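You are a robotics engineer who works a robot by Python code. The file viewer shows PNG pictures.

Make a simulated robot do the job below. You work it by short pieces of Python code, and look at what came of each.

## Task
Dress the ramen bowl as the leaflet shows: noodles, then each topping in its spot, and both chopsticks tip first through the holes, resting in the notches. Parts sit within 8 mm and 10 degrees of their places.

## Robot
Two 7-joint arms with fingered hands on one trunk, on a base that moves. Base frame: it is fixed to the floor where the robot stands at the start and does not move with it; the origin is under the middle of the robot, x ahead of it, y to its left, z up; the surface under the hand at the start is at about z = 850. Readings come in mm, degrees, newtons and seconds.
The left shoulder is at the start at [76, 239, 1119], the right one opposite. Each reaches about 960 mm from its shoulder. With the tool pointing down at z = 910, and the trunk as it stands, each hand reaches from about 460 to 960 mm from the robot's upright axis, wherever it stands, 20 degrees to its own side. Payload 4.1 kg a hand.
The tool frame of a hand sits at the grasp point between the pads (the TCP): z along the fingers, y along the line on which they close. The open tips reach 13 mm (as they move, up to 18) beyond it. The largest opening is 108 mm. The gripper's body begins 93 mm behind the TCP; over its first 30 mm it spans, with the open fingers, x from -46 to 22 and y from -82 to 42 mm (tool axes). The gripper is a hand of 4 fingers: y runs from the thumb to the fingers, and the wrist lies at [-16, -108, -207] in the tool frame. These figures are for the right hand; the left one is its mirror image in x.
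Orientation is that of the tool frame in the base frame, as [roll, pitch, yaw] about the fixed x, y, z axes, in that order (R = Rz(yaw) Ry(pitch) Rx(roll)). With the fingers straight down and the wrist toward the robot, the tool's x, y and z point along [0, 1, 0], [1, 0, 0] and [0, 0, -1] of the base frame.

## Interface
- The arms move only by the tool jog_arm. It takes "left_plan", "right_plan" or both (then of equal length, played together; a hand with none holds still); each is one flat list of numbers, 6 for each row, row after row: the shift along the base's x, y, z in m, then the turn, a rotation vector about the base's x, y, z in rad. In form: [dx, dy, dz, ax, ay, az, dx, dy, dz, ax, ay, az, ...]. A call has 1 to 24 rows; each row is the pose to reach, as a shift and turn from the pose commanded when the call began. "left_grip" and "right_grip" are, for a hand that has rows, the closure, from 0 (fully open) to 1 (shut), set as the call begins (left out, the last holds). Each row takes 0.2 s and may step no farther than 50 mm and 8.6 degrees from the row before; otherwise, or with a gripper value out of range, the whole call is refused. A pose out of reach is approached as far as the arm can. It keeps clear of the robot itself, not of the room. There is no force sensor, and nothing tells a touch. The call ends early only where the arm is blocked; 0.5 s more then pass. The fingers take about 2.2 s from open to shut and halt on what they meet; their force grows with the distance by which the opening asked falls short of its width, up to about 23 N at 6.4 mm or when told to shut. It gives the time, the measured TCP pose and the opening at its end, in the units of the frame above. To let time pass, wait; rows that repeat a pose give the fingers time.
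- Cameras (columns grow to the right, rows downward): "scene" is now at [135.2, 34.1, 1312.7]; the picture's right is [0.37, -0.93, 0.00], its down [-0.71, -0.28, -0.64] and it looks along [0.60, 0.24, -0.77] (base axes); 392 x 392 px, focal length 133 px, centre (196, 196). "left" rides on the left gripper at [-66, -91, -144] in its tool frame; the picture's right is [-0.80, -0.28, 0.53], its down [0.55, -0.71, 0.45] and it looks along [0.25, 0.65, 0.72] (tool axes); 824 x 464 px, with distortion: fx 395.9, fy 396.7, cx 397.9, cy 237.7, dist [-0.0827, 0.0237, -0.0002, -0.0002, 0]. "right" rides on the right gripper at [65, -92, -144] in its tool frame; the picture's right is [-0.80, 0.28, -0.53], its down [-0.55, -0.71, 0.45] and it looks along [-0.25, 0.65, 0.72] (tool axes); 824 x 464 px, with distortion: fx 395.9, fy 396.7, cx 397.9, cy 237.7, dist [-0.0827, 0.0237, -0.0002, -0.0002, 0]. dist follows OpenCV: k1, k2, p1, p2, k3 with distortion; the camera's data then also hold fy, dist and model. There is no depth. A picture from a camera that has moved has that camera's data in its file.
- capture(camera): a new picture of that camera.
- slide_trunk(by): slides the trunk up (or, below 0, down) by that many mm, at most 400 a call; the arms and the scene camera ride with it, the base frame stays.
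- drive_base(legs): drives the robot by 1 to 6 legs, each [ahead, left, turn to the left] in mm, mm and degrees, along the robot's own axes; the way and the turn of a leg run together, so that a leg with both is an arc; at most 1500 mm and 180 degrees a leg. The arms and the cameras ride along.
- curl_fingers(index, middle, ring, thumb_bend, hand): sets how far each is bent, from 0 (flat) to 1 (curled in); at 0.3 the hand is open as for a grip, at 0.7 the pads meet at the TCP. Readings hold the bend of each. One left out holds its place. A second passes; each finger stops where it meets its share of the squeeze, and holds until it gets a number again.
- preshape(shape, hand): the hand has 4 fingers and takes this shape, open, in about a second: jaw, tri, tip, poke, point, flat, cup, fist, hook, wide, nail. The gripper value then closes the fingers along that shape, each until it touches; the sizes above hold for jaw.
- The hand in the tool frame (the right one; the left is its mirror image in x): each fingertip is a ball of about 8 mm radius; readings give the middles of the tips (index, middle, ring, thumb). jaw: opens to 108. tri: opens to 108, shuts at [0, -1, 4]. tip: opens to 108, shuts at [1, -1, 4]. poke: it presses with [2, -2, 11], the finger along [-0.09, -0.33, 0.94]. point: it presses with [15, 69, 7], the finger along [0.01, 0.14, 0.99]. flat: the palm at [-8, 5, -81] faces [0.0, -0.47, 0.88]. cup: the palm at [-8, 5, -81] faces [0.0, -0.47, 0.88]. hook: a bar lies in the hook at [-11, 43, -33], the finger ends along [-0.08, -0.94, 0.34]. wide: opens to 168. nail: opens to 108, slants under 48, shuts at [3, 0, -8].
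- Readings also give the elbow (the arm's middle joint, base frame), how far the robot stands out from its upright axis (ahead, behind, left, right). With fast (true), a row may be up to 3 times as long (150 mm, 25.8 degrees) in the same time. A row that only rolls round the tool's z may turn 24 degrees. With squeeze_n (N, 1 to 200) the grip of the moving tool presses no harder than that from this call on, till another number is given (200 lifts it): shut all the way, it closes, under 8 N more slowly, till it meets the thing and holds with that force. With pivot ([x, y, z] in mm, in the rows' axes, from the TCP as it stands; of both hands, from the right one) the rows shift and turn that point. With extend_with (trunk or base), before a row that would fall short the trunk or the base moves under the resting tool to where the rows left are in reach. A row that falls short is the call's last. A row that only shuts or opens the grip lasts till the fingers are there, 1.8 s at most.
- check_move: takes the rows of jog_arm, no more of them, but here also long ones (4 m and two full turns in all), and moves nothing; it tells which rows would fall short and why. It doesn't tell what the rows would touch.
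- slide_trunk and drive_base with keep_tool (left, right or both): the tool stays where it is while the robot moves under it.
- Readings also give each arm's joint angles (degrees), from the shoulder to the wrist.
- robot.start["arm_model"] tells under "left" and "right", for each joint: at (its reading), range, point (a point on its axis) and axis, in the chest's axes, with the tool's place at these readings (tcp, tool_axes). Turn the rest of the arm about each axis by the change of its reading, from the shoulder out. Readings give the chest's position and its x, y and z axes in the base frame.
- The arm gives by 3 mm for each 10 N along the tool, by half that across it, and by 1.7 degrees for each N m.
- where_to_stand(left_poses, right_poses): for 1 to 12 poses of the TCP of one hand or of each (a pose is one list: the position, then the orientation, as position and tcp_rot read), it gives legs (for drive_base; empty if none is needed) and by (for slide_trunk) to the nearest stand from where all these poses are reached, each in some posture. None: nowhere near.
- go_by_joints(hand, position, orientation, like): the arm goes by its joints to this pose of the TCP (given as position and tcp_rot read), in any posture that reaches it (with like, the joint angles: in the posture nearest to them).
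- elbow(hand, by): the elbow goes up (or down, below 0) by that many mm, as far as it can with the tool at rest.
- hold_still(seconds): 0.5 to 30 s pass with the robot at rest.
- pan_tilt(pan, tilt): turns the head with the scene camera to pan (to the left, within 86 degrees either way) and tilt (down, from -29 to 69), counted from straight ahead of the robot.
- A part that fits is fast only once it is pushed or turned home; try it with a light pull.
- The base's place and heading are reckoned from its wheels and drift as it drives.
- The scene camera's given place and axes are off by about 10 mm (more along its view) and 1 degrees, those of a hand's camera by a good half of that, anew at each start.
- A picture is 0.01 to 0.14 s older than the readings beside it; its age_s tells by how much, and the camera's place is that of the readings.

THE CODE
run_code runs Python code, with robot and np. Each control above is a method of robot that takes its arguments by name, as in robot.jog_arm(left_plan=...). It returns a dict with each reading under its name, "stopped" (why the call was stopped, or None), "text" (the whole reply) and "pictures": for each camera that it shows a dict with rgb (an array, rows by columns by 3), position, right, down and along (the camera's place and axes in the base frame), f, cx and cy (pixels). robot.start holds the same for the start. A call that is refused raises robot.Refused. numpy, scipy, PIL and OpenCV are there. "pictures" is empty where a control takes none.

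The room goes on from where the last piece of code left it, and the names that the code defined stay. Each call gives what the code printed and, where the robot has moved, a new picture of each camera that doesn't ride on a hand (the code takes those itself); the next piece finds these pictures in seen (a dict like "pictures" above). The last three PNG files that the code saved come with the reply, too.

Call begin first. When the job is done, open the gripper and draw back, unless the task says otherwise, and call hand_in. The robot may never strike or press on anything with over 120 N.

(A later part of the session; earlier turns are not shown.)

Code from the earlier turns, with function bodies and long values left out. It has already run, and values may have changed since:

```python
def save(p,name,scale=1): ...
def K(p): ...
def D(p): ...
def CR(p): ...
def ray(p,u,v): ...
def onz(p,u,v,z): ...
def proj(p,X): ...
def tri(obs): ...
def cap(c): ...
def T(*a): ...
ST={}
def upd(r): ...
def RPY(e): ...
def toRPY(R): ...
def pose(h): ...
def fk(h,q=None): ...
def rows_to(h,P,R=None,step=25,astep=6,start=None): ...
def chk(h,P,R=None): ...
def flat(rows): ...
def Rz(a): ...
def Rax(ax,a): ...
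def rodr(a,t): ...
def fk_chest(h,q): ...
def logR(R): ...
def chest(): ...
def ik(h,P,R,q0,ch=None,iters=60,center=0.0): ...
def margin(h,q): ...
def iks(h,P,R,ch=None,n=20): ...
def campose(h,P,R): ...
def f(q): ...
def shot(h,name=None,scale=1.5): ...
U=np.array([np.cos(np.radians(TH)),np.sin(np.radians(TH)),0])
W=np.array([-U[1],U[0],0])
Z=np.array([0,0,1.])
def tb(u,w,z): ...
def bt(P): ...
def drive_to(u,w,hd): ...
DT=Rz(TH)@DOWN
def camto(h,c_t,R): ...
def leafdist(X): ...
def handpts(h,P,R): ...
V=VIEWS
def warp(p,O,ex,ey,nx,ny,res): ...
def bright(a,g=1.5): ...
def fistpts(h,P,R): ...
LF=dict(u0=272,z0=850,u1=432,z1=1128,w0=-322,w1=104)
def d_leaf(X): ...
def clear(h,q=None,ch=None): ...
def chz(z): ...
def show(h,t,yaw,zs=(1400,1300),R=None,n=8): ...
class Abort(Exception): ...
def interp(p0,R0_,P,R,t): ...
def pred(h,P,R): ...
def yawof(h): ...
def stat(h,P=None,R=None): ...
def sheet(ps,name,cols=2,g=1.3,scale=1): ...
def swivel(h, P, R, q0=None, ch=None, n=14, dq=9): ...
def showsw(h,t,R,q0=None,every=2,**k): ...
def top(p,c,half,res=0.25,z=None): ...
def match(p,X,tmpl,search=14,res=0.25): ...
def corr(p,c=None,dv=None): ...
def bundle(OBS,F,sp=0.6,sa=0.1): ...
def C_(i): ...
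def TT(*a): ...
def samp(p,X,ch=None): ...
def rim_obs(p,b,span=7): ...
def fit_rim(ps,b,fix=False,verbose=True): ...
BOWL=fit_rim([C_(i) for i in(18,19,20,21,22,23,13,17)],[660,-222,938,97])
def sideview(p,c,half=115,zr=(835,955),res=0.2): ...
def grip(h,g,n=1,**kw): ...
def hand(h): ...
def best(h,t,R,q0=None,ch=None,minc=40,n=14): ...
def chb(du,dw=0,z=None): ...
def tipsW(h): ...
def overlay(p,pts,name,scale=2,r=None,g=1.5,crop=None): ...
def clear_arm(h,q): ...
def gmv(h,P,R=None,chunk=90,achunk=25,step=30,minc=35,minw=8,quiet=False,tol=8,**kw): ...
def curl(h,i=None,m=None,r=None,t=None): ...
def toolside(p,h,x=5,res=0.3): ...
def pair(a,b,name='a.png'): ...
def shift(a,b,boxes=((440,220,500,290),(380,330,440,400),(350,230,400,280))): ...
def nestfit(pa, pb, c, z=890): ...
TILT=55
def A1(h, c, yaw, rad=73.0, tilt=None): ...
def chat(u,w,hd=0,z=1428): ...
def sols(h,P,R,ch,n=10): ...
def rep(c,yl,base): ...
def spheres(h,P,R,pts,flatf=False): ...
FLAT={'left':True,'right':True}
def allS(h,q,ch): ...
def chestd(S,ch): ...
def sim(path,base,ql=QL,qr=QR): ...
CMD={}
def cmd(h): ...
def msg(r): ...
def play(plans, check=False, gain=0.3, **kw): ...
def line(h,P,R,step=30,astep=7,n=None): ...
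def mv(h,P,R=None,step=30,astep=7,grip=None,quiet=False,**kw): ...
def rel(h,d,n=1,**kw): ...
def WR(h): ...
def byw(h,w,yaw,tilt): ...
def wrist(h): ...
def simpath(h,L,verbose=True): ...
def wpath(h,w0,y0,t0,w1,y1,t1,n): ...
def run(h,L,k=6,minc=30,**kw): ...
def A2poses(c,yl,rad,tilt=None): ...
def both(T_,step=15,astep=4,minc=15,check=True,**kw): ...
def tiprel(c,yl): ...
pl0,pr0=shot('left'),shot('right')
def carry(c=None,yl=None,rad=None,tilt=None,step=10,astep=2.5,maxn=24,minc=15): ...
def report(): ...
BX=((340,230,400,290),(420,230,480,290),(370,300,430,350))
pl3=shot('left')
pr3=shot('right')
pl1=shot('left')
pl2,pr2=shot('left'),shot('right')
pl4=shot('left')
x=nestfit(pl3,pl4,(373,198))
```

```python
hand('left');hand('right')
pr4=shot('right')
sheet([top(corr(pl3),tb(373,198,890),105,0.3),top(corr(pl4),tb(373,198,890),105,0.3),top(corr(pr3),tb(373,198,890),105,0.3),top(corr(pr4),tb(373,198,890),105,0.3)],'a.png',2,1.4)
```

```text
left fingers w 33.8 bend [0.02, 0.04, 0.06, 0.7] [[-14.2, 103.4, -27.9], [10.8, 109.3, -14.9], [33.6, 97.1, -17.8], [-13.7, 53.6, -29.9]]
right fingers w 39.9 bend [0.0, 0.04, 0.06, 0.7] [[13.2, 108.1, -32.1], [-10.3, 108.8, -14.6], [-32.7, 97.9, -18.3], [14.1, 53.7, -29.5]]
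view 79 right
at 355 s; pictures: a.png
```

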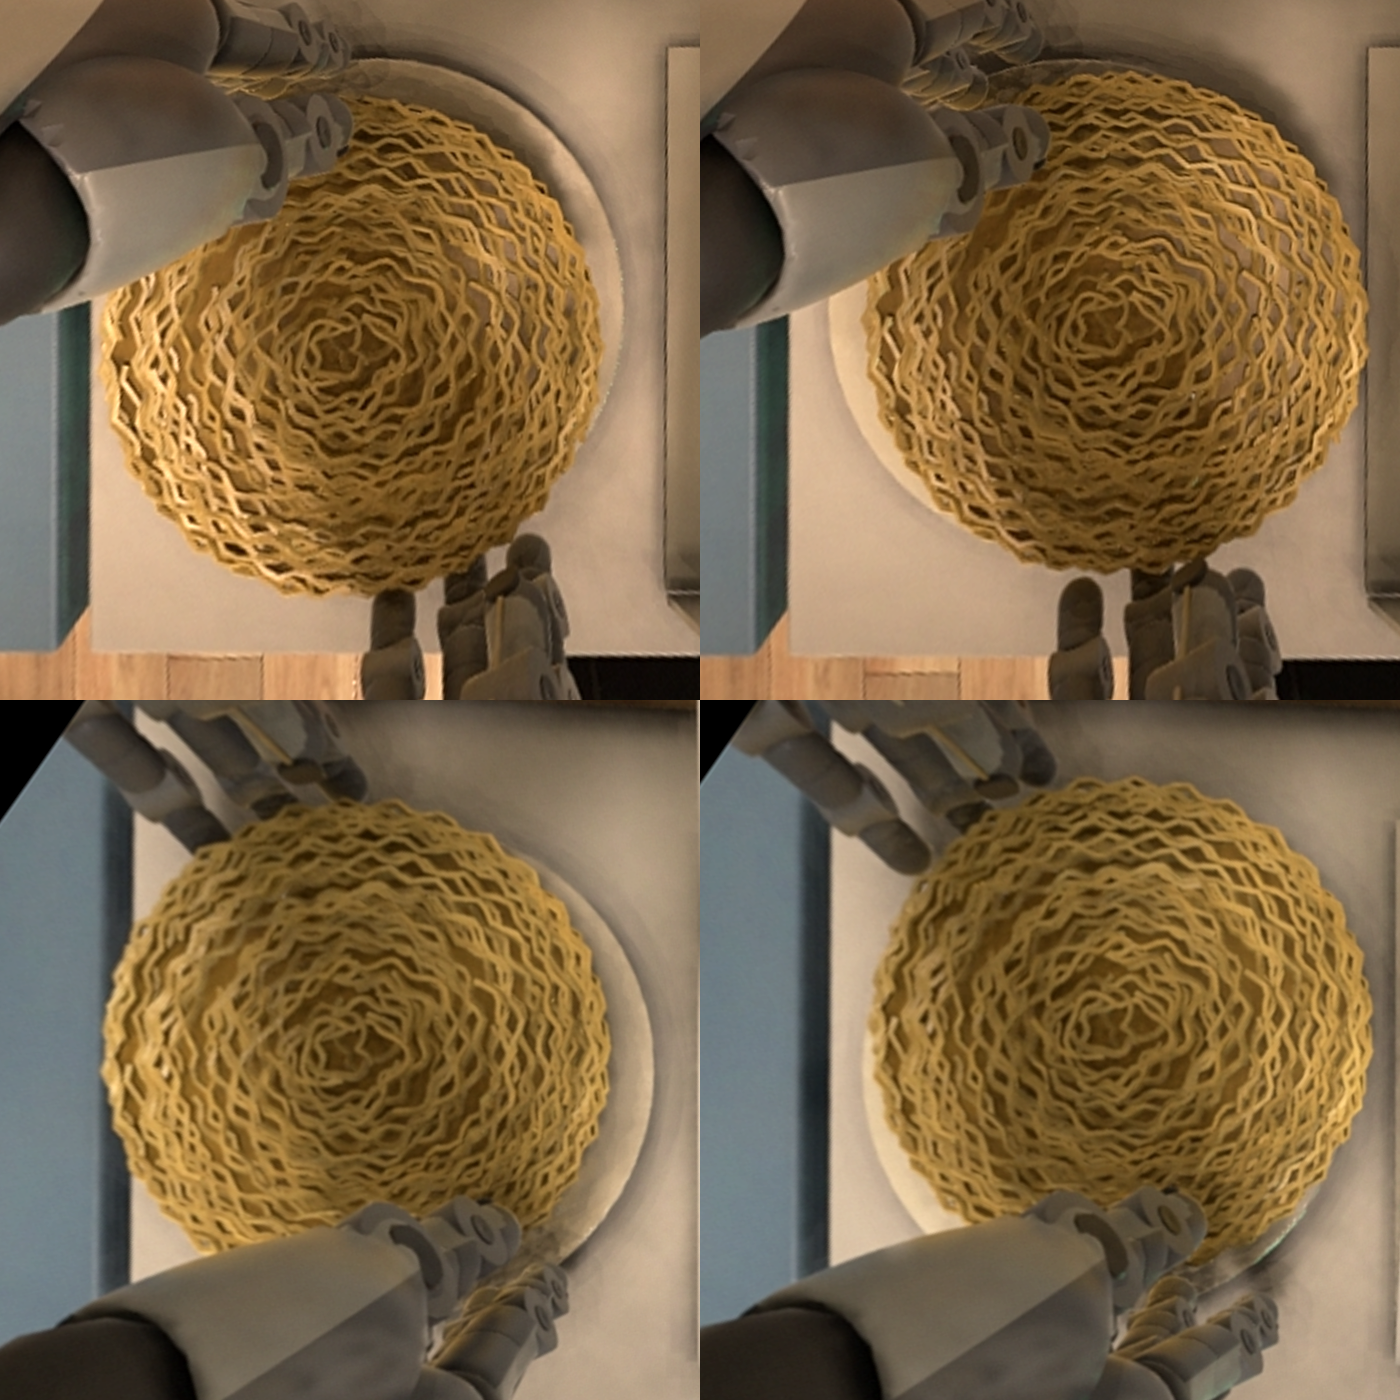

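```python
carry((377,190,886),rad=92,minc=8)
carry((377,205,950))
def plane2(p,a,b):
    o,d1=ray(p,*a);_,d2=ray(p,*b);n=np.cross(d1,d2);return o,n/np.linalg.norm(n)
o1,n1=plane2(corr(V[62]),(893/1.5,0),(1236/1.5,428/1.5));o2,n2=plane2(corr(V[65]),(0,295/1.4),(558/1.4,62/1.4))
for z in(856,1000,1128):
    print(bt(np.linalg.solve([n1,n2,Z],[n1@o1,n2@o2,z])))
for h in('left','right'):upd(robot.preshape(shape='cup',hand=h))
upd(robot.hold_still(seconds=1));hand('left');hand('right')
pl5,pr5=shot('left'),shot('right')
sheet([top(corr(pl5),tb(380,179,890),105,0.3),top(corr(pr5),tb(380,179,890),105,0.3)],'a.png',2,1.4)
sheet([pl5,pr5],'b.png',1,1.5,1.2)
```

```text
left [403.1 187.7 949.1] yaw 10.1 err [ 0.5 -1.4  0.2] 0.4deg w 33.8 q [  38   44  -52   83 -106   88 -121] elb [ 259.  475. 1219.] clr (52, 361) chest 1424.3
right [359.2 171.9 949. ] yaw -169.8 err [-0.1  0.4  0.1] 0.0deg w 39.9 q [  77    0 -101   91 -128   68   97] elb [ 384. -113. 1321.] clr (22, 470) chest 1424.3
left r [108.5  97.9  95.7  82.6] lat [-26.   -1.1  21.8 -25.5] dz [ -5.8 -18.2  -6.6  36.2]
right r [114.   97.7  97.1  81.9] lat [-23.3   0.2  22.6 -24.2] dz [ -7.1 -17.7  -6.7  35.9]
left [ 401.6  205.  1013.5] yaw 10.3 err [-1.   0.9  0.6] 0.4deg w 33.8 q [  40   49  -48   90 -102   94 -118] elb [ 260.  496. 1246.] clr (74, 362) chest 1424.2
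right [ 359.4  187.5 1013.1] yaw -169.8 err [0.1 1.  0.2] 0.0deg w 39.9 q [  83    1  -96   95 -122   72   97] elb [ 393. -105. 1359.] clr (46, 461) chest 1424.2
left r [107.6  97.6  96.   81.4] lat [-23.1   1.8  24.6 -22.7] dz [ -5.1 -17.5  -5.9  36.8]
right r [113.5  97.3  96.8  81.4] lat [-22.8   0.7  23.1 -23.7] dz [ -7.  -17.6  -6.6  36. ]
[263.5  95.9 856. ]
[ 355.    92.9 1000. ]
[ 436.3   90.3 1128. ]
left cup w 59.8 bend [0.0, 0.0, 0.0, 0.77] [[-21.3, 107.3, -30.8], [9.3, 119.4, -26.5], [41.3, 108.2, -29.3], [-9.9, 37.2, -15.2]]
right cup w 57.1 bend [0.0, 0.0, 0.0, 0.76] [[20.5, 107.3, -30.5], [-10.2, 117.7, -26.2], [-41.3, 108.0, -30.5], [9.9, 36.4, -15.0]]
view 80 left
view 81 right
at 361 s; pictures: scene, a.png, b.png
```

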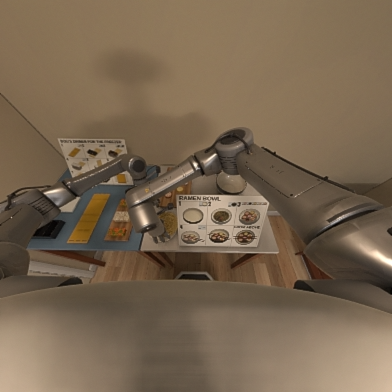

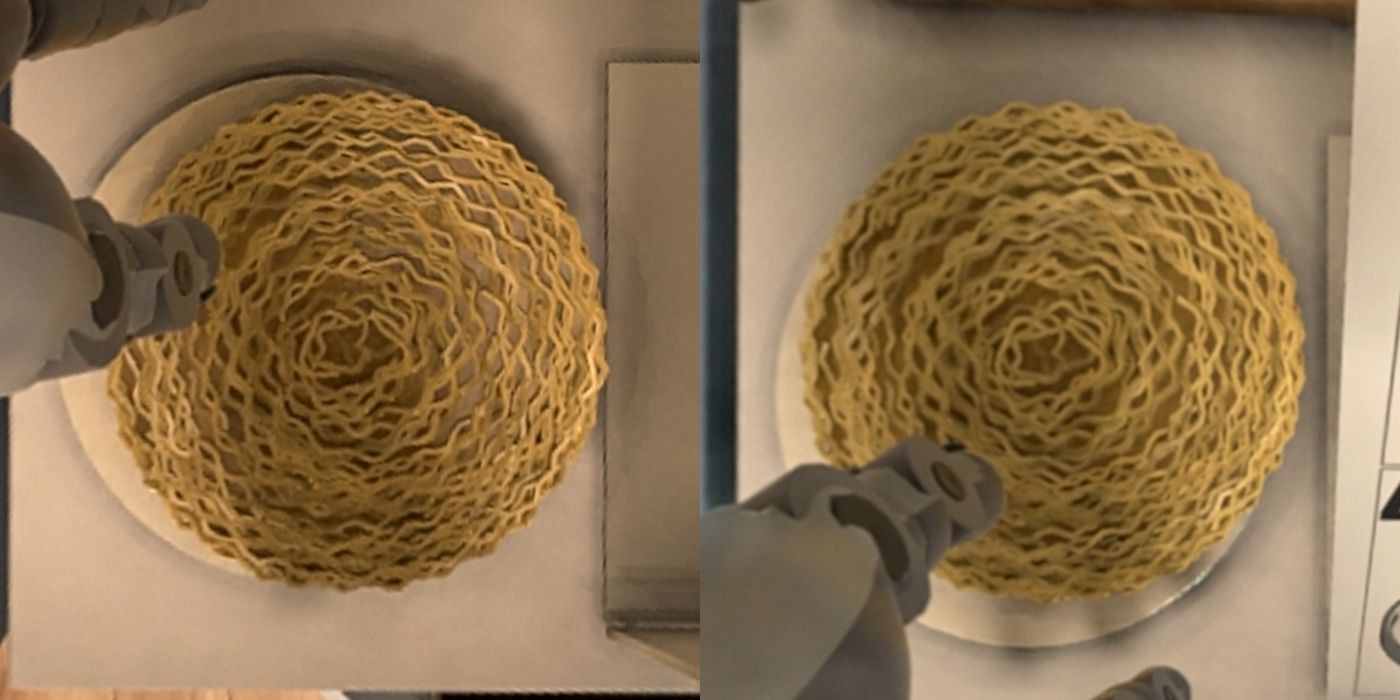

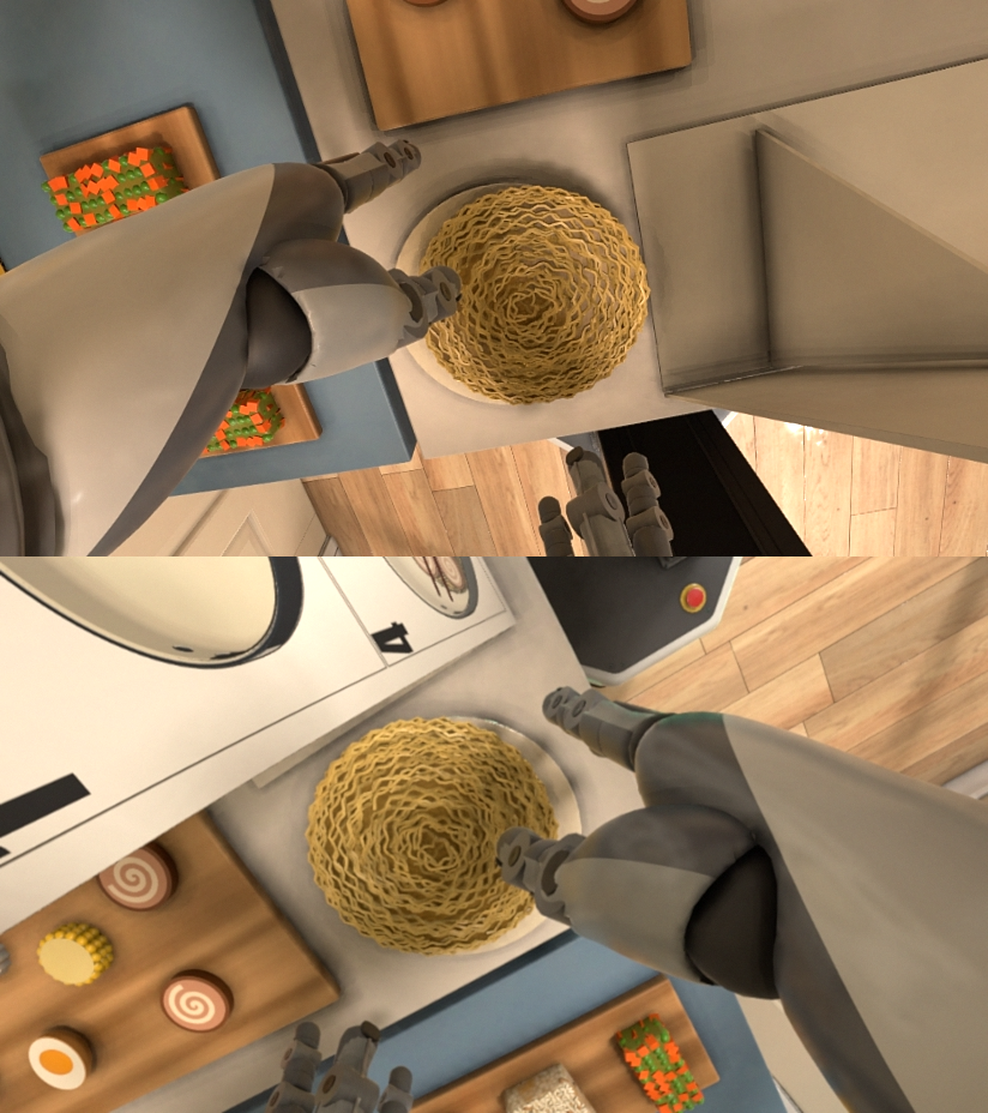

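```python
LF.update(u0=266,z0=854,u1=434,z1=1128,w1=95)
def A1(h,c,yaw,rad=73.,tilt=None):
    R=Rz(yaw)@Rax(W,TILT if tilt is None else tilt)@DT
    ct=np.array([10 if h=='left' else -10,98.2,-29.9])
    return tb(*c)+Rz(yaw)@U*rad-R@ct,R
def spheres(h,P,R,pts):
    s=-1 if h=='left' else 1
    S=[]
    for a,b,r in((pts[1],pts[3],58),(pts[3],pts[5],48)):
        for t in np.linspace(0,1,10):S.append(np.r_[a+(b-a)*t,r])
    S.append(np.r_[pts[5],60]);S.append(np.r_[pts[6],45])
    L=[(-16,-70,-160,40),(-13,-35,-125,40),(-13,5,-100,39),(-13,30,-82,38),(65,-92,-150,30),(30,-95,-165,22)]
    if FLAT[h]:
        for x0,x1 in((10,21),(-29,-41)):
            for t in(0.3,0.65,1):L.append((x0+(x1-x0)*t,45+62*t,-72+41*t,10))
        L+=[(8,-5,-65,20),(10,37,-15,10)]
    for x,y,z,r in L:S.append(np.r_[P+R@np.array([x*s,y,z]),r])
    return np.array(S)
for yl in(0,6,12,18,22):
    s=f'{yl}'
    for h in('left','right'):
        for rad in(82,66):
            P,R=A2poses((381,177.5,887),yl,rad,68)[h];q,e,pts=ik(h,P,R,ST[h+'_joint angles']);S=allS(h,q,chest());dl=d_leaf(S[:,:3])-S[:,3]
            s+=f' | {h[0]} m{margin(h,q):.0f} lf{dl.min():.0f}({dl.argmin()}) ch{chestd(S,chest()):.0f}'
    print(s)
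```

```text
0 | l m14 lf42(26) ch253 | l m15 lf27(26) ch251 | r m15 lf43(30) ch24 | r m16 lf46(29) ch39
6 | l m16 lf51(26) ch256 | l m16 lf36(26) ch253 | r m17 lf35(30) ch22 | r m18 lf39(29) ch37
12 | l m17 lf61(26) ch259 | l m17 lf46(26) ch255 | r m19 lf27(29) ch24 | r m20 lf32(29) ch39
18 | l m18 lf71(26) ch261 | l m19 lf56(26) ch258 | r m21 lf19(29) ch28 | r m22 lf25(28) ch42
22 | l m19 lf78(26) ch263 | l m20 lf62(26) ch259 | r m21 lf14(29) ch31 | r m22 lf21(28) ch46
at 361 s; pictures: none, as the robot has not moved
```

```python
CMD.clear()
YL=6;NCt=(381,177.5,887)
both(A2poses((381,185,945),YL,82,68),step=12,astep=3)
both(A2poses((381,177.5,920),YL,80,68),step=12,astep=3)
both(A2poses(NCt,YL,79,68),step=6)
state=dict(c=np.array(NCt,float),yl=YL,rad=79.,tilt=68.)
tiprel(NCt,YL)
pl6,pr6=shot('left'),shot('right')
for rad in(72,68,65):
    carry(rad=rad);hand('left');hand('right')
pl7,pr7=shot('left'),shot('right');nestfit(pl6,pl7,NCt)
sheet([pl7,pr7],'a.png',1,1.5,1.2)
```

```text
left [ 400.4  175.5 1025.3] yaw -18.0 err [ 1.  -1.4  0.5] 0.3deg w 59.8 q [  48   40  -57   75  -95  102 -135] elb [ 311.  436. 1253.] clr (58, 309) chest 1425.8
right [ 365.   173.3 1025.9] yaw 163.2 err [0.4 0.1 1.1] 0.4deg w 57.1 q [  79   -3  -95   96 -137   88  116] elb [ 379.  -88. 1330.] clr (43, 478) chest 1425.8
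left [397.2 168.2 999.4] yaw -17.8 err [-0.2 -0.9 -0.4] 0.2deg w 59.8 q [  47   39  -58   73  -96  100 -136] elb [ 313.  427. 1238.] clr (45, 312) chest 1425.4
right [ 366.6  164.2 1000.1] yaw 163.2 err [-0.  -1.7  0.3] 0.4deg w 57.1 q [  73   -2  -94   96 -143   90  113] elb [ 371. -108. 1289.] clr (31, 485) chest 1425.4
left [397.5 167.6 966. ] yaw -17.2 err [ 1.1 -1.5 -0.8] 0.2deg w 59.8 q [  46   37  -59   69  -98   98 -138] elb [ 307.  421. 1225.] clr (45, 312) chest 1423.7
right [367.3 165.6 967.9] yaw 162.6 err [-0.4 -0.5  1.1] 0.0deg w 57.1 q [  66   -2  -93   93 -149   89  109] elb [ 353. -118. 1252.] clr (34, 500) chest 1423.7
left r [90.4 84.9 88.5 48.5] lat [-32.8  -2.2  29.8 -21.5] dz [ -8.9 -21.6 -10.2  50.2]
right r [88.9 83.3 89.2 47. ] lat [-30.9  -0.2  30.9 -20.3] dz [ -7.2 -18.4  -7.8  52.8]
view 82 left
view 83 right
left [390.1 168.  966.9] yaw -17.2 err [ 0.6 -0.3  0.1] 0.4deg w 59.8 q [  45   37  -59   71  -98   98 -137] elb [ 303.  424. 1225.] clr (39, 319) chest 1423.7
right [376.2 166.8 966.1] yaw 162.7 err [ 1.6  0.  -0.7] 0.1deg w 57.8 q [  66   -2  -93   92 -149   88  108] elb [ 357. -120. 1252.] clr (35, 498) chest 1423.7
left r [83.5 78.4 82.3 41.5] lat [-31.9   0.2  30.7 -20.4] dz [ -7.7 -20.1  -9.   51.2]
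right r [80.6 76.2 81.  39. ] lat [-30.7   0.2  31.1 -20.1] dz [ -8.8 -21.5  -9.5  51. ]
left cup w 59.8 bend [0.0, 0.0, 0.0, 0.77] [[-21.3, 107.3, -30.8], [10.8, 119.2, -27.1], [41.3, 108.2, -29.3], [-9.9, 37.2, -15.2]]
right cup w 57.8 bend [0.0, 0.0, 0.0, 0.76] [[20.5, 107.3, -30.5], [-10.4, 119.7, -27.3], [-41.3, 108.0, -30.5], [9.9, 36.4, -15.0]]
left [390.1 168.5 965.7] yaw -15.9 err [ 4.6  0.6 -1.1] 1.1deg w 59.8 q [  45   38  -59   72  -99   97 -136] elb [ 302.  427. 1226.] clr (36, 322) chest 1423.7
right [376.6 167.4 966.7] yaw 163.6 err [-2.   0.2 -0.1] 0.7deg w 59.3 q [  66   -1  -92   92 -148   88  107] elb [ 359. -123. 1255.] clr (36, 498) chest 1423.7
left r [84.4 78.8 83.8 41.7] lat [-31.    1.3  31.6 -19.7] dz [ -8.  -20.6  -9.2  50.4]
right r [82.6 79.3 81.9 38.7] lat [-30.8  -0.   31.5 -19.5] dz [ -8.  -20.4  -9.3  51.9]
left cup w 59.8 bend [0.0, 0.0, 0.0, 0.77] [[-21.3, 107.3, -30.8], [11.0, 119.1, -26.0], [41.3, 108.2, -29.3], [-9.9, 37.2, -15.2]]
right cup w 59.3 bend [0.0, 0.0, 0.0, 0.76] [[21.1, 108.4, -31.8], [-9.7, 120.8, -29.5], [-41.2, 109.1, -30.4], [9.9, 36.4, -15.0]]
left [386.2 168.2 966.8] yaw -15.9 err [ 3.7  0.5 -0. ] 1.3deg w 59.8 q [  45   38  -59   73  -99   97 -136] elb [ 302.  428. 1227.] clr (32, 326) chest 1423.7
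right [377.4 167.8 965.9] yaw 163.9 err [-4.1  0.3 -0.9] 1.1deg w 59.2 q [  66   -1  -92   92 -148   88  107] elb [ 359. -123. 1253.] clr (37, 497) chest 1423.7
left r [81.1 80.3 80.5 38.3] lat [-31.2   0.   31.4 -19.8] dz [ -6.6 -19.3  -7.8  51.6]
right r [80.5 76.3 81.  37.8] lat [-30.3   0.8  31.5 -19.1] dz [ -7.9 -20.4  -9.7  51.3]
left cup w 59.8 bend [0.0, 0.0, 0.0, 0.77] [[-21.3, 107.3, -30.8], [9.9, 121.1, -30.6], [41.3, 108.2, -29.3], [-9.9, 37.2, -15.2]]
right cup w 59.2 bend [0.0, 0.0, 0.0, 0.76] [[21.1, 107.3, -30.4], [-10.0, 119.5, -27.0], [-40.7, 109.0, -29.7], [9.9, 36.4, -15.0]]
view 84 left
view 85 right
n 16 move(u,w,z, rot u,w,z) [-0.4 -1.4 -0.1 -0.2  0.2 -0.3] rms 0.12
at 369 s; pictures: scene, a.png
```

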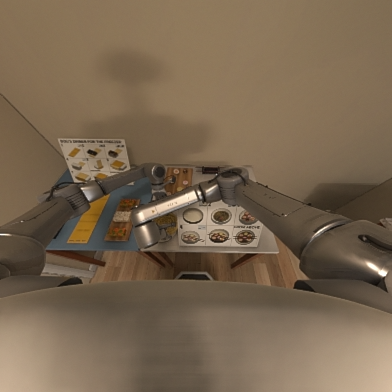

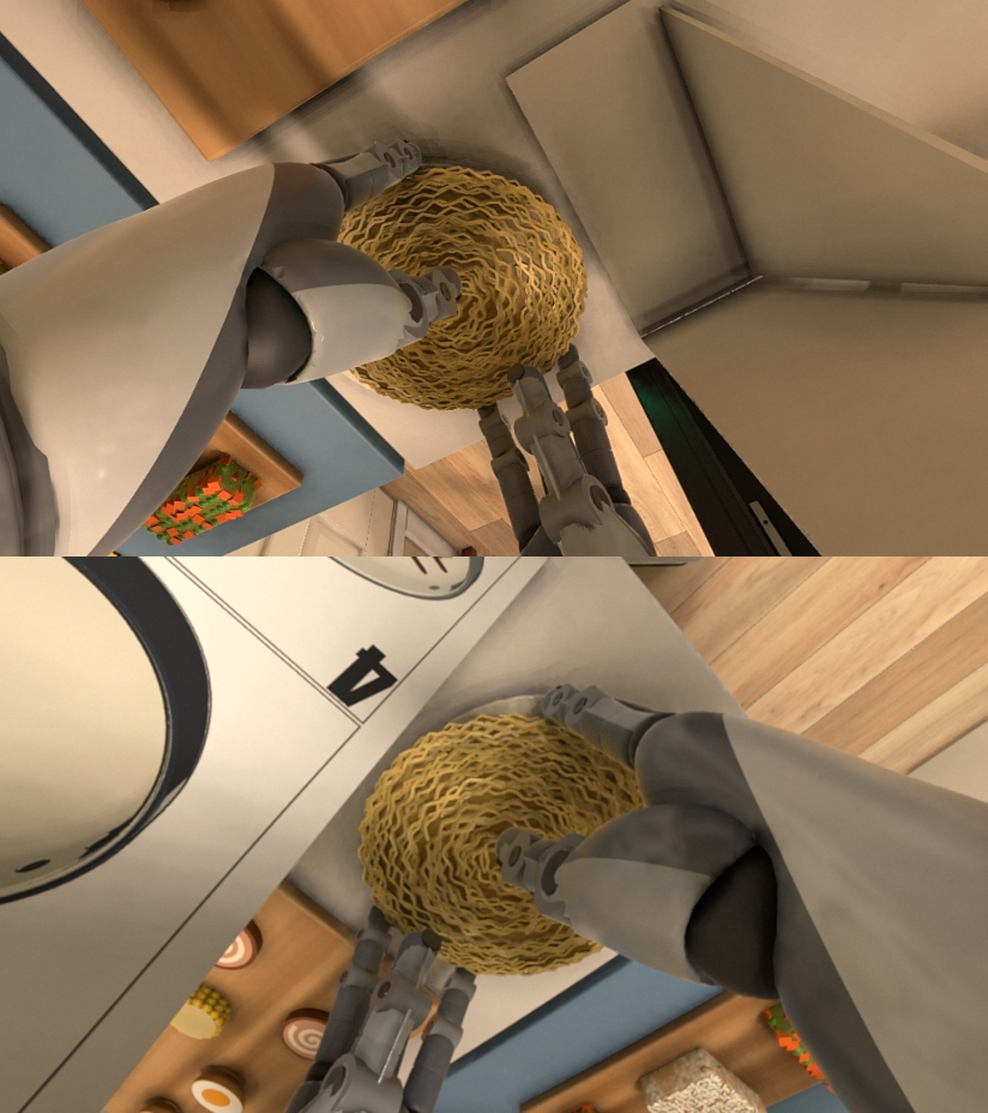

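```python
carry((381,179,902),step=3)
pl8=shot('left');nestfit(pl7,pl8,NCt)
BX=((390,190,450,250),(400,260,450,310))
print(shift(pl7,pl8,BX))
upd(robot.hold_still(seconds=5))
pl9,pr9=shot('left'),shot('right');print(shift(pl8,pl9,BX))
sheet([pl9,pr9],'a.png',1,1.5,1.2)
```

```text
left [388.3 168.4 979.5] yaw -15.8 err [ 5.8 -0.7 -2.3] 1.3deg w 58.8 q [  46   39  -59   75  -98   98 -134] elb [ 303.  432. 1228.] clr (31, 326) chest 1423.7
right [376.9 168.9 982.4] yaw 164.4 err [-4.6 -0.1  0.6] 1.3deg w 59.3 q [  67   -1  -91   93 -146   89  107] elb [ 359. -122. 1262.] clr (35, 493) chest 1423.7
left r [81.6 79.3 84.  40.7] lat [-32.   -0.8  27.7 -21.2] dz [ -7.5 -21.  -10.8  49.3]
right r [83.  77.4 81.6 38.6] lat [-31.2   1.3  30.8 -19.7] dz [ -5.9 -18.5  -8.   52.9]
view 86 left
n 12 move(u,w,z, rot u,w,z) [-2.2  1.6 15.4 -1.6 -0.8  0.1] rms 0.15
[(0.75, 3.75, 0.94), (0.75, 2.5, 0.87)]
view 87 left
view 88 right
[(-0.75, -2.25, 0.96), (-0.5, -1.75, 0.92)]
at 376 s; pictures: scene, a.png
```

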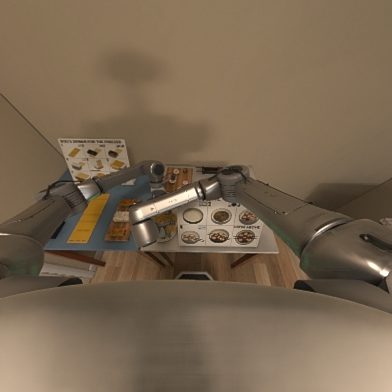

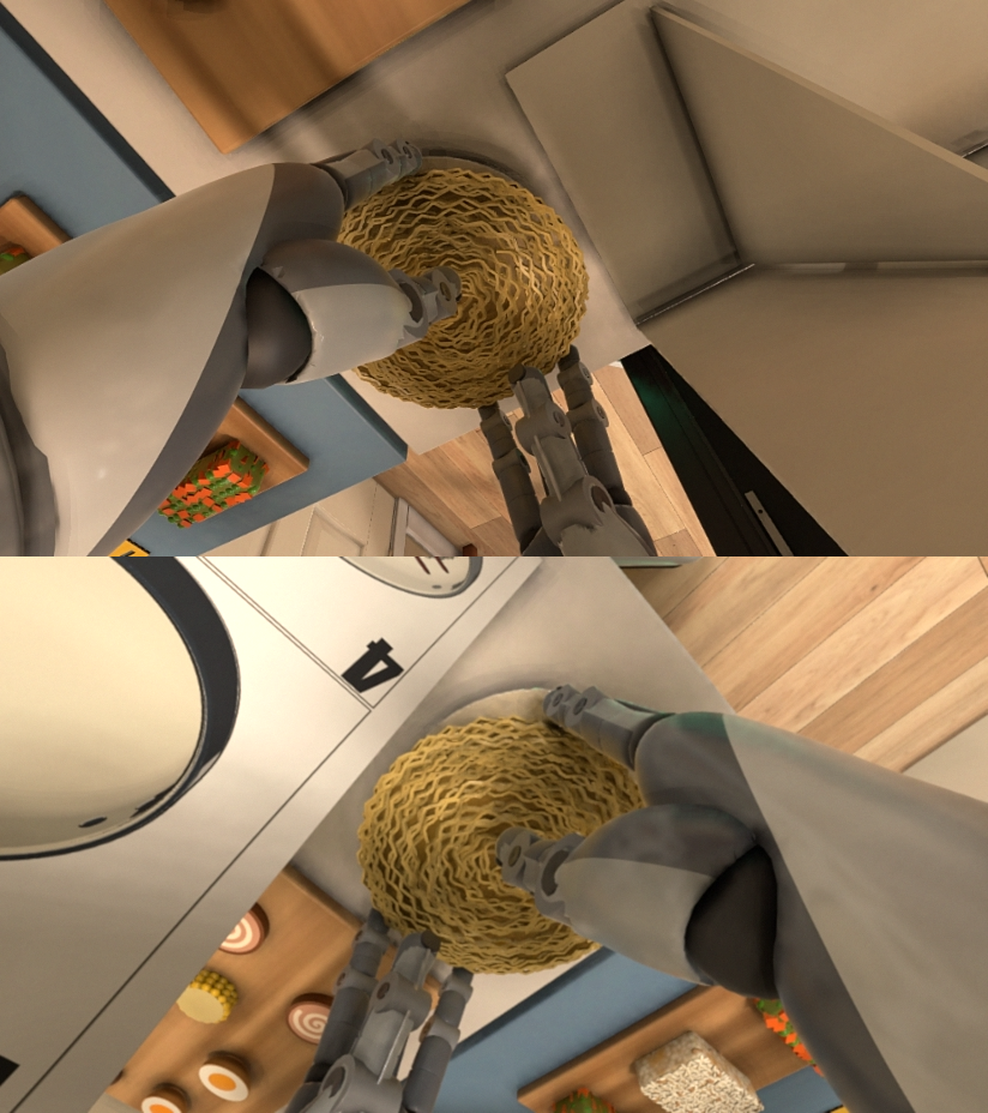

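```python
def simboth(WP,ch=None,rad=65,tilt=68):
    ch=ch or chest();q={h:np.array(ST[h+'_joint angles'],float) for h in('left','right')}
    for c,yl in WP:
        s=f'{c} {yl}';SS={}
        for h in q:
            P,R=A2poses(c,yl,rad,tilt)[h];q[h],e,pts=ik(h,P,R,q[h],ch);SS[h]=allS(h,q[h],ch);dl=d_leaf(SS[h][:,:3])-SS[h][:,3]
            s+=f' | {h[0]} {"X" if e>2 else ""} m{margin(h,q[h]):.0f} ez{pts[3][2]:.0f} j4:{q[h][3]:.0f} lf{dl.min():.0f}({dl.argmin()}) ch{chestd(SS[h],ch):.0f}'
        print('  ',s)
simboth([((385,210,930),8),((400,235,960),15),((480,240,975),25),((560,220,985),40),((600,170,990),60),((610,100,995),85)])
carry((385,210,930),8,step=6)
carry((400,235,960),15,step=6,astep=1.5)
p=shot('left');print(shift(pl9,p,BX))
```

```text
(385, 210, 930) 8 | l  m15 ez1246 j4:77 lf59(26) ch279 | r  m19 ez1277 j4:90 lf65(30) ch44
   (400, 235, 960) 15 | l  m14 ez1263 j4:77 lf109(26) ch298 | r  m20 ez1301 j4:90 lf83(30) ch63
   (480, 240, 975) 25 | l  m13 ez1278 j4:60 lf172(34) ch312 | r  m27 ez1328 j4:84 lf48(26) ch145
   (560, 220, 985) 40 | l  m15 ez1291 j4:41 lf215(35) ch319 | r  m36 ez1349 j4:76 lf37(23) ch233
   (600, 170, 990) 60 | l  m23 ez1281 j4:43 lf223(34) ch312 | r  m46 ez1352 j4:71 lf74(23) ch256
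   (610, 100, 995) 85 | l  m38 ez1255 j4:62 lf169(24) ch290 | r  m52 ez1326 j4:63 lf124(15) ch276
left [ 390.8  200.5 1007.6] yaw -14.3 err [ 3.9  0.3 -2.2] 1.5deg w 57.8 q [  46   44  -57   78  -95   99 -135] elb [ 295.  464. 1247.] clr (56, 324) chest 1425.3
right [ 382.1  199.5 1009.3] yaw 166.2 err [-3.8 -0.5 -0.5] 1.4deg w 58.3 q [  67   -3  -86   91 -146   91  100] elb [ 359. -107. 1262.] clr (63, 499) chest 1425.3
left r [80.5 75.5 82.2 38.9] lat [-29.8  -2.   29.8 -20.4] dz [ -7.8 -21.  -10.3  49.5]
right r [82.5 75.7 81.  38.1] lat [-30.8   0.1  30.7 -19.9] dz [ -7.1 -19.6  -8.9  51.8]
left [ 408.9  226.8 1040.3] yaw -7.1 err [5.8 1.3 0.5] 1.6deg w 57.8 q [  46   48  -54   79  -92  100 -132] elb [ 284.  484. 1271.] clr (108, 314) chest 1425.3
right [ 398.3  224.5 1038.7] yaw 173.5 err [-3.8 -0.8 -1.1] 1.4deg w 58.3 q [  71   -2  -83   91 -143   88   93] elb [ 367. -106. 1286.] clr (80, 488) chest 1425.3
left r [82.5 77.7 84.3 40.6] lat [-29.8  -2.   29.8 -20.4] dz [ -5.  -18.2  -7.4  52.2]
right r [81.7 76.7 81.1 38.1] lat [-31.1   1.   30.7 -19.7] dz [ -6.7 -19.9  -9.5  51.3]
view 89 left
[(-0.25, -0.25, 0.88), (0.0, -0.25, 0.93)]
at 380 s; pictures: scene
```

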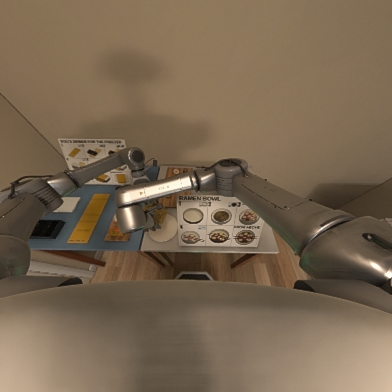

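```python
carry((400,252,978),15,step=6)
ch=chb(115)
simboth([((440,252,978),15),((515,252,978),15),((590,235,985),30),((630,170,990),55),((650,80,995),80),((660,-60,995),92),((660,-223,995),92),((660,-223,920),92)],ch)
```

```text
left [ 407.3  244.2 1056.5] yaw -7.1 err [ 4.2  1.7 -1.3] 1.5deg w 57.8 q [  47   52  -55   80  -89  100 -132] elb [ 282.  500. 1285.] clr (128, 313) chest 1423.8
right [ 398.5  242.1 1057. ] yaw 173.2 err [-3.6 -0.1 -0.8] 1.3deg w 57.0 q [  72   -4  -81   89 -142   89   92] elb [ 366.  -92. 1295.] clr (97, 489) chest 1423.8
left r [80.7 76.1 83.1 38.9] lat [-28.8  -1.   30.8 -19.5] dz [ -6.9 -20.1  -9.4  50.4]
right r [80.  75.6 80.9 37.4] lat [-30.7   0.8  31.4 -19.1] dz [ -6.5 -19.8  -9.4  51.5]
   (440, 252, 978) 15 | l  m17 ez1278 j4:94 lf154(26) ch260 | r  m14 ez1281 j4:95 lf89(26) ch9
   (515, 252, 978) 15 | l  m14 ez1280 j4:79 lf194(34) ch308 | r  m19 ez1295 j4:88 lf62(26) ch69
   (590, 235, 985) 30 | l  m15 ez1282 j4:64 lf242(35) ch315 | r  m27 ez1320 j4:88 lf72(21) ch146
   (630, 170, 990) 55 | l  m25 ez1266 j4:67 lf249(35) ch305 | r  m44 ez1357 j4:90 lf95(21) ch228
   (650, 80, 995) 80 | l  m39 ez1247 j4:78 lf205(24) ch279 | r  m57 ez1369 j4:85 lf157(23) ch270
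   (660, -60, 995) 92 | l  m47 ez1237 j4:78 lf163(15) ch240 | r  m62 ez1358 j4:82 lf167(14) ch310
   (660, -223, 995) 92 | l  m31 ez1250 j4:60 lf114(12) ch225 | r  m59 ez1368 j4:78 lf186(16) ch355
   (660, -223, 920) 92 | l  m28 ez1220 j4:51 lf71(12) ch209 | r  m62 ez1322 j4:70 lf142(15) ch345
at 381 s; pictures: scene
```

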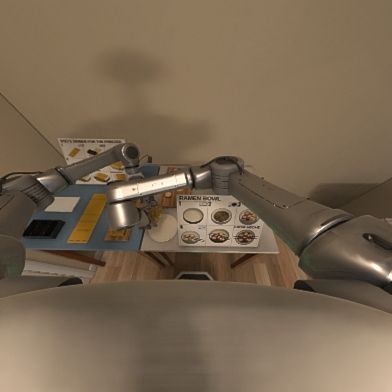

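```python
b0=np.array(ST['robot x, y, heading'])
r=upd(robot.drive_base(legs=[[115,0,0]]));msg(r)
b1=np.array(ST['robot x, y, heading']);print(b0,b1)
cw=tb(*state['c']);cw=Rz(b1[2]-b0[2])@(cw-[b0[0],b0[1],0])+[b1[0],b1[1],0]
state['c']=bt(cw);state['yl']+=b1[2]-b0[2];print(state)
report()
p=shot('left');print(shift(pl9,p,BX))
pr=shot('right');sheet([p,pr],'a.png',1,1.5,1.2)
```

```text
[-52.9  -5.8  18.8] [46.7 29.4 18.9]
{'c': array([505.2, 254.2, 978. ]), 'yl': np.float64(15.099999999999998), 'rad': 65.0, 'tilt': 68.0}
left [ 520.3  243.9 1056.7] yaw -7.2 err [12.  -0.8 -1.1] 1.5deg w 57.9 q [  47   52  -55   80  -89  100 -132] elb [ 396.  502. 1284.] clr (194, 200) chest 1423.1
right [ 509.3  244.4 1056.9] yaw 173.1 err [ 1.9  0.  -0.9] 1.3deg w 59.4 q [  72   -4  -81   89 -142   89   92] elb [ 479.  -91. 1295.] clr (65, 377) chest 1423.1
left r [90.2 80.4 86.1 47.1] lat [-36.3  -4.5  25.7 -24.1] dz [ -7.2 -19.1  -9.1  50.6]
right r [77.  74.9 77.3 33.7] lat [-31.2   0.3  30.4 -20.3] dz [ -7.  -21.   -8.8  51.4]
view 90 left
[(0.25, 1.0, 0.79), (0.5, 0.0, 0.91)]
view 91 right
at 386 s; pictures: scene, a.png
```

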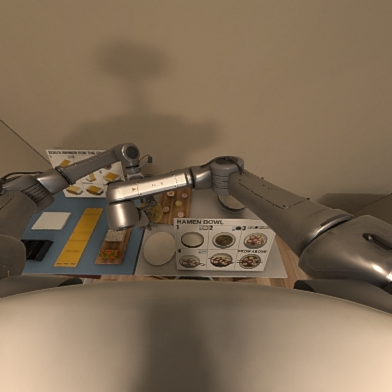

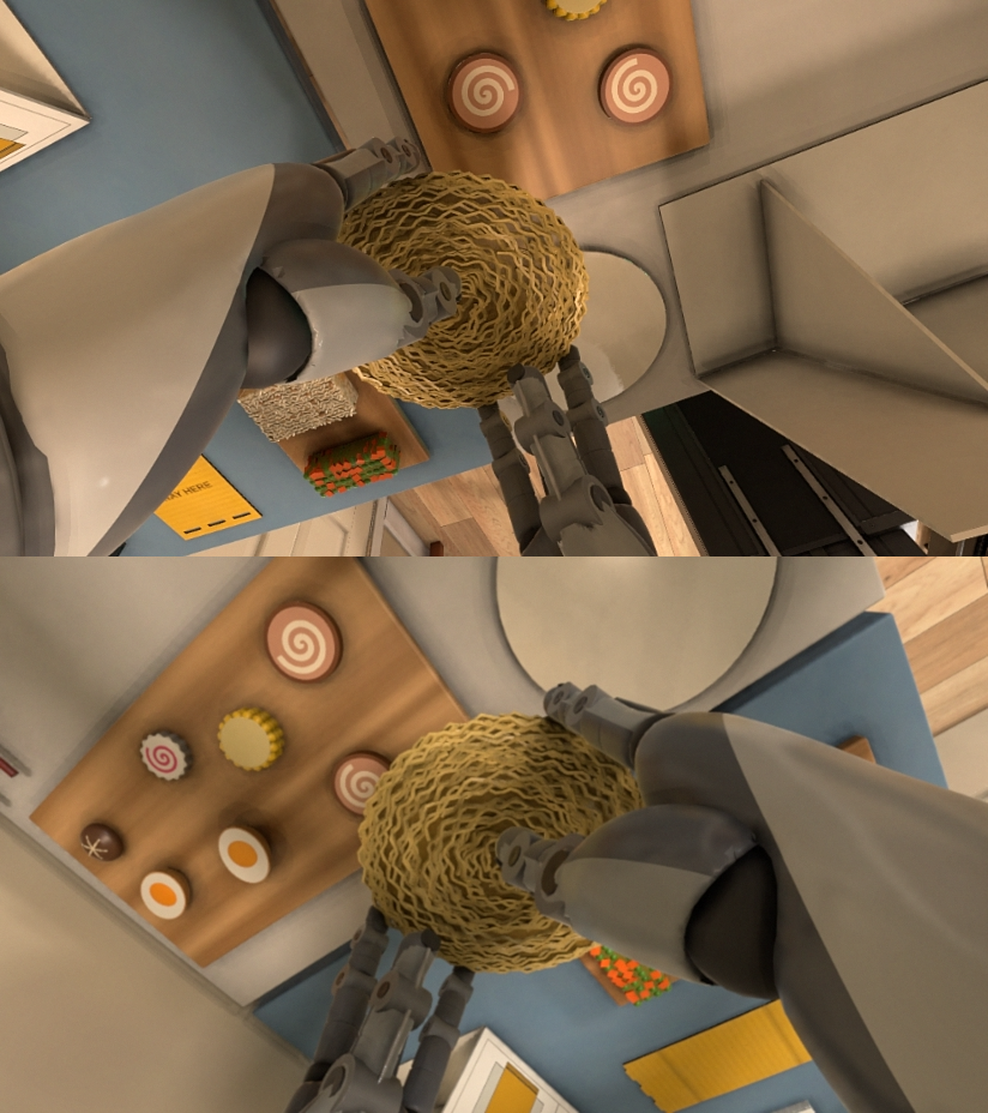

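```python
state['c']=state['c']+[6.7,-0.5,0]
for c,yl in[((590,235,988),30),((630,170,995),55),((650,80,998),80),((660,-60,998),92)]:
    carry(c,yl,step=9,astep=2,minc=40)
    p=shot('left');print(shift(pl9,p,BX))
pr=shot('right');sheet([p,pr],'a.png',1,1.5,1.2)
```

```text
left [ 599.1  228.6 1066.6] yaw 7.7 err [ 3.7  2.  -1.2] 1.0deg w 59.8 q [  51   47  -53   65  -87   99 -127] elb [ 422.  472. 1287.] clr (242, 139) chest 1424.0
right [ 590.1  224.6 1066. ] yaw -171.9 err [-4.5 -1.5 -1.8] 1.3deg w 57.4 q [  75    8  -80   89 -136   73   71] elb [ 509. -157. 1322.] clr (69, 336) chest 1424.0
left r [81.5 80.4 82.1 38.8] lat [-31.9   0.4  30.9 -20.1] dz [ -7.8 -22.   -9.2  50.3]
right r [80.7 80.7 82.9 38.4] lat [-30.4   1.6  32.1 -19. ] dz [ -7.6 -21.7  -9.7  50.5]
view 92 left
[(-2.5, -3.0, 0.59), (-1.75, -3.25, 0.83)]
left [ 641.6  166.8 1073. ] yaw 32.9 err [ 3.2  2.1 -1.8] 1.4deg w 58.3 q [  49   45  -49   67  -85   90 -102] elb [ 424.  460. 1275.] clr (249, 134) chest 1424.4
right [ 636.7  160.3 1073.7] yaw -147.6 err [-1.2 -3.5 -1.1] 0.8deg w 58.9 q [  75   25  -84   92 -120   51   35] elb [ 524. -273. 1353.] clr (93, 258) chest 1424.4
left r [81.8 80.3 81.5 39. ] lat [-33.4  -1.1  29.4 -21.4] dz [ -8.1 -22.2  -9.4  49.8]
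right r [80.7 80.  79.8 38.2] lat [-31.7  -0.8  31.  -20.9] dz [ -8.9 -22.3 -10.5  51. ]
view 93 left
[(-24.0, 12.75, 0.3), (-1.25, -4.25, 0.58)]
left [ 661.7   81.8 1077.8] yaw 58.0 err [ 1.8  3.  -0. ] 1.5deg w 59.0 q [ 48  42 -48  78 -91  76 -68] elb [ 423.  452. 1257.] clr (204, 144) chest 1425.3
right [ 660.8   73.6 1077.4] yaw -122.3 err [ 1.  -4.2 -0.4] 1.1deg w 56.7 q [ 70  39 -83  86 -88  44 -24] elb [ 494. -368. 1354.] clr (155, 182) chest 1425.3
left r [81.6 80.2 80.7 38.8] lat [-33.3  -1.   28.7 -21.3] dz [ -6.2 -20.3  -8.2  51.7]
right r [80.7 80.9 80.3 39. ] lat [-32.8  -1.5  30.3 -21.5] dz [ -5.8 -21.2  -9.4  51.8]
view 94 left
[(-2.75, -3.0, 0.66), (-1.75, -3.25, 0.74)]
left [ 672.2  -57.2 1076.4] yaw 70.0 err [ 2.3  1.9 -1.4] 1.6deg w 60.1 q [  53   29  -52   78 -103   69  -42] elb [ 460.  364. 1242.] clr (166, 155) chest 1423.1
right [ 670.9  -68.2 1075.5] yaw -110.2 err [ 0.8 -8.  -2.3] 1.2deg w 59.1 q [ 62  52 -78  83 -72  53 -62] elb [ 440. -456. 1349.] clr (161, 148) chest 1423.1
left r [82.9 81.3 79.9 38.3] lat [-34.5  -2.7  28.6 -22.4] dz [ -7.7 -22.3  -9.6  50.3]
right r [85.7 78.9 83.8 42. ] lat [-32.3  -1.5  30.4 -20.4] dz [ -8.5 -20.1 -10.2  49.9]
view 95 left
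[(-3.0, -4.0, 0.67), (-2.5, -3.5, 0.76)]
view 96 right
at 399 s; pictures: scene, a.png
```

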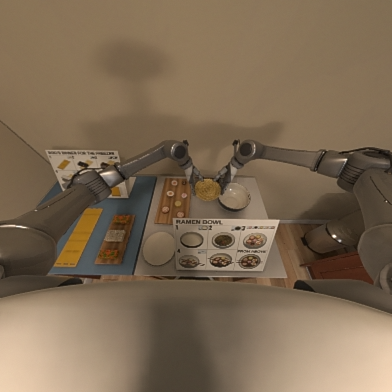

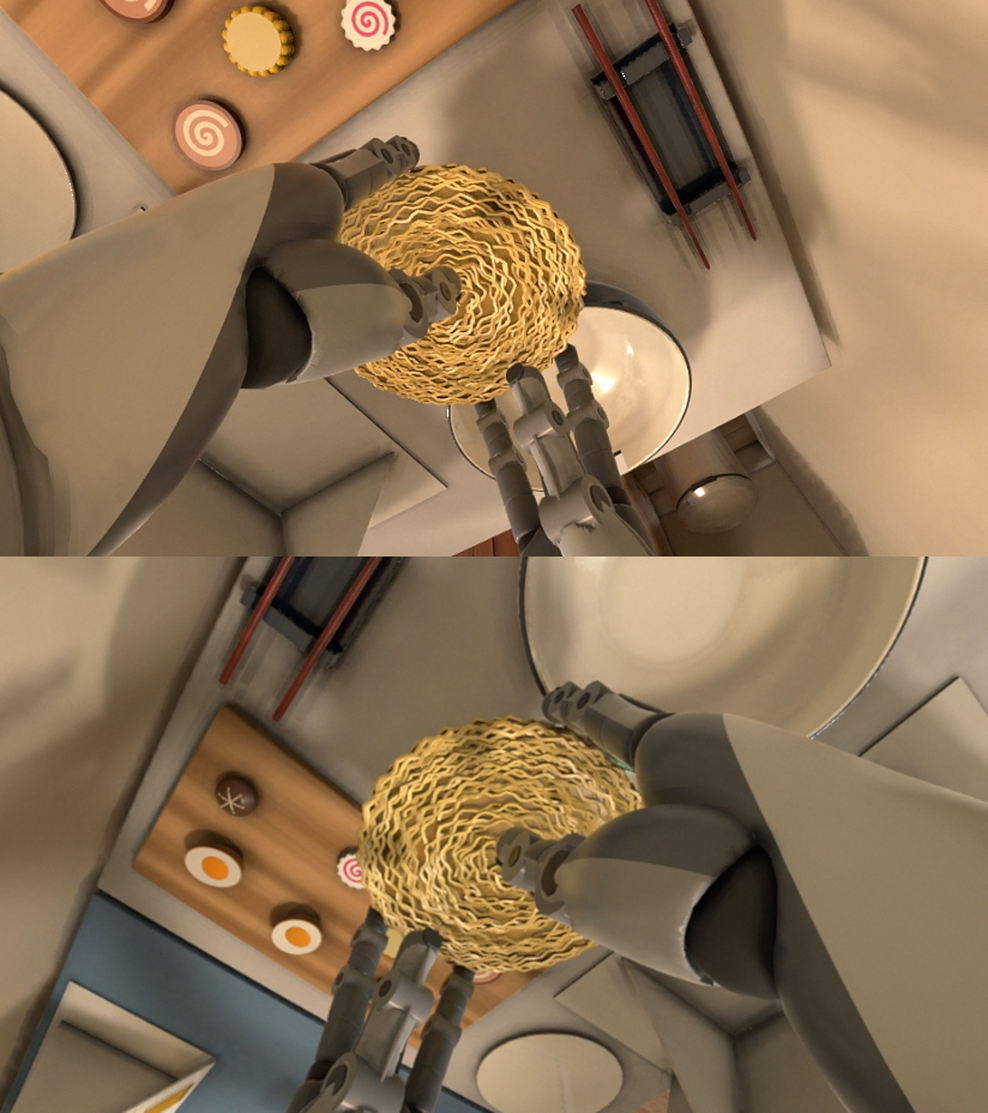

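```python
fit_rim([corr(p),corr(pr)],BOWL,fix=True)
carry((660,-223,995),96,step=9,astep=2,minc=40)
pl10,pr10=shot('left'),shot('right')
B2=fit_rim([corr(pl10),corr(pr10)],BOWL,fix=True)
sheet([top(corr(pl10),tb(660,-223,997),110,0.3),top(corr(pr10),tb(660,-223,997),110,0.3),top(corr(pl10),tb(660,-223,942.6),110,0.3),top(corr(pr10),tb(660,-223,942.6),110,0.3)],'a.png',2,1.3)
```

```text
rim [659.32, -222.91, 942.61, 95.98] 77 mad 0.31
left [ 672.1 -219.5 1074.5] yaw 73.9 err [ 2.2  2.  -0.3] 1.2deg w 60.1 q [  61    9  -56   62 -110   65  -31] elb [ 480.  223. 1252.] clr (115, 162) chest 1423.5
right [ 669.4 -228.6 1074.2] yaw -106.4 err [-0.5 -6.2 -0.6] 1.0deg w 59.9 q [ 53  64 -71  76 -63  62 -87] elb [ 375. -517. 1353.] clr (185, 143) chest 1423.5
left r [79.2 79.  79.4 38.1] lat [-33.1  -2.6  28.8 -22.4] dz [ -6.3 -20.5  -8.8  51.3]
right r [83.  82.9 83.9 39.3] lat [-30.6   2.2  32.4 -18.6] dz [ -7.  -21.4  -9.4  51.6]
view 97 left
view 98 right
rim [660.15, -222.4, 942.61, 95.98] 92 mad 0.58
at 403 s; pictures: scene, a.png
```

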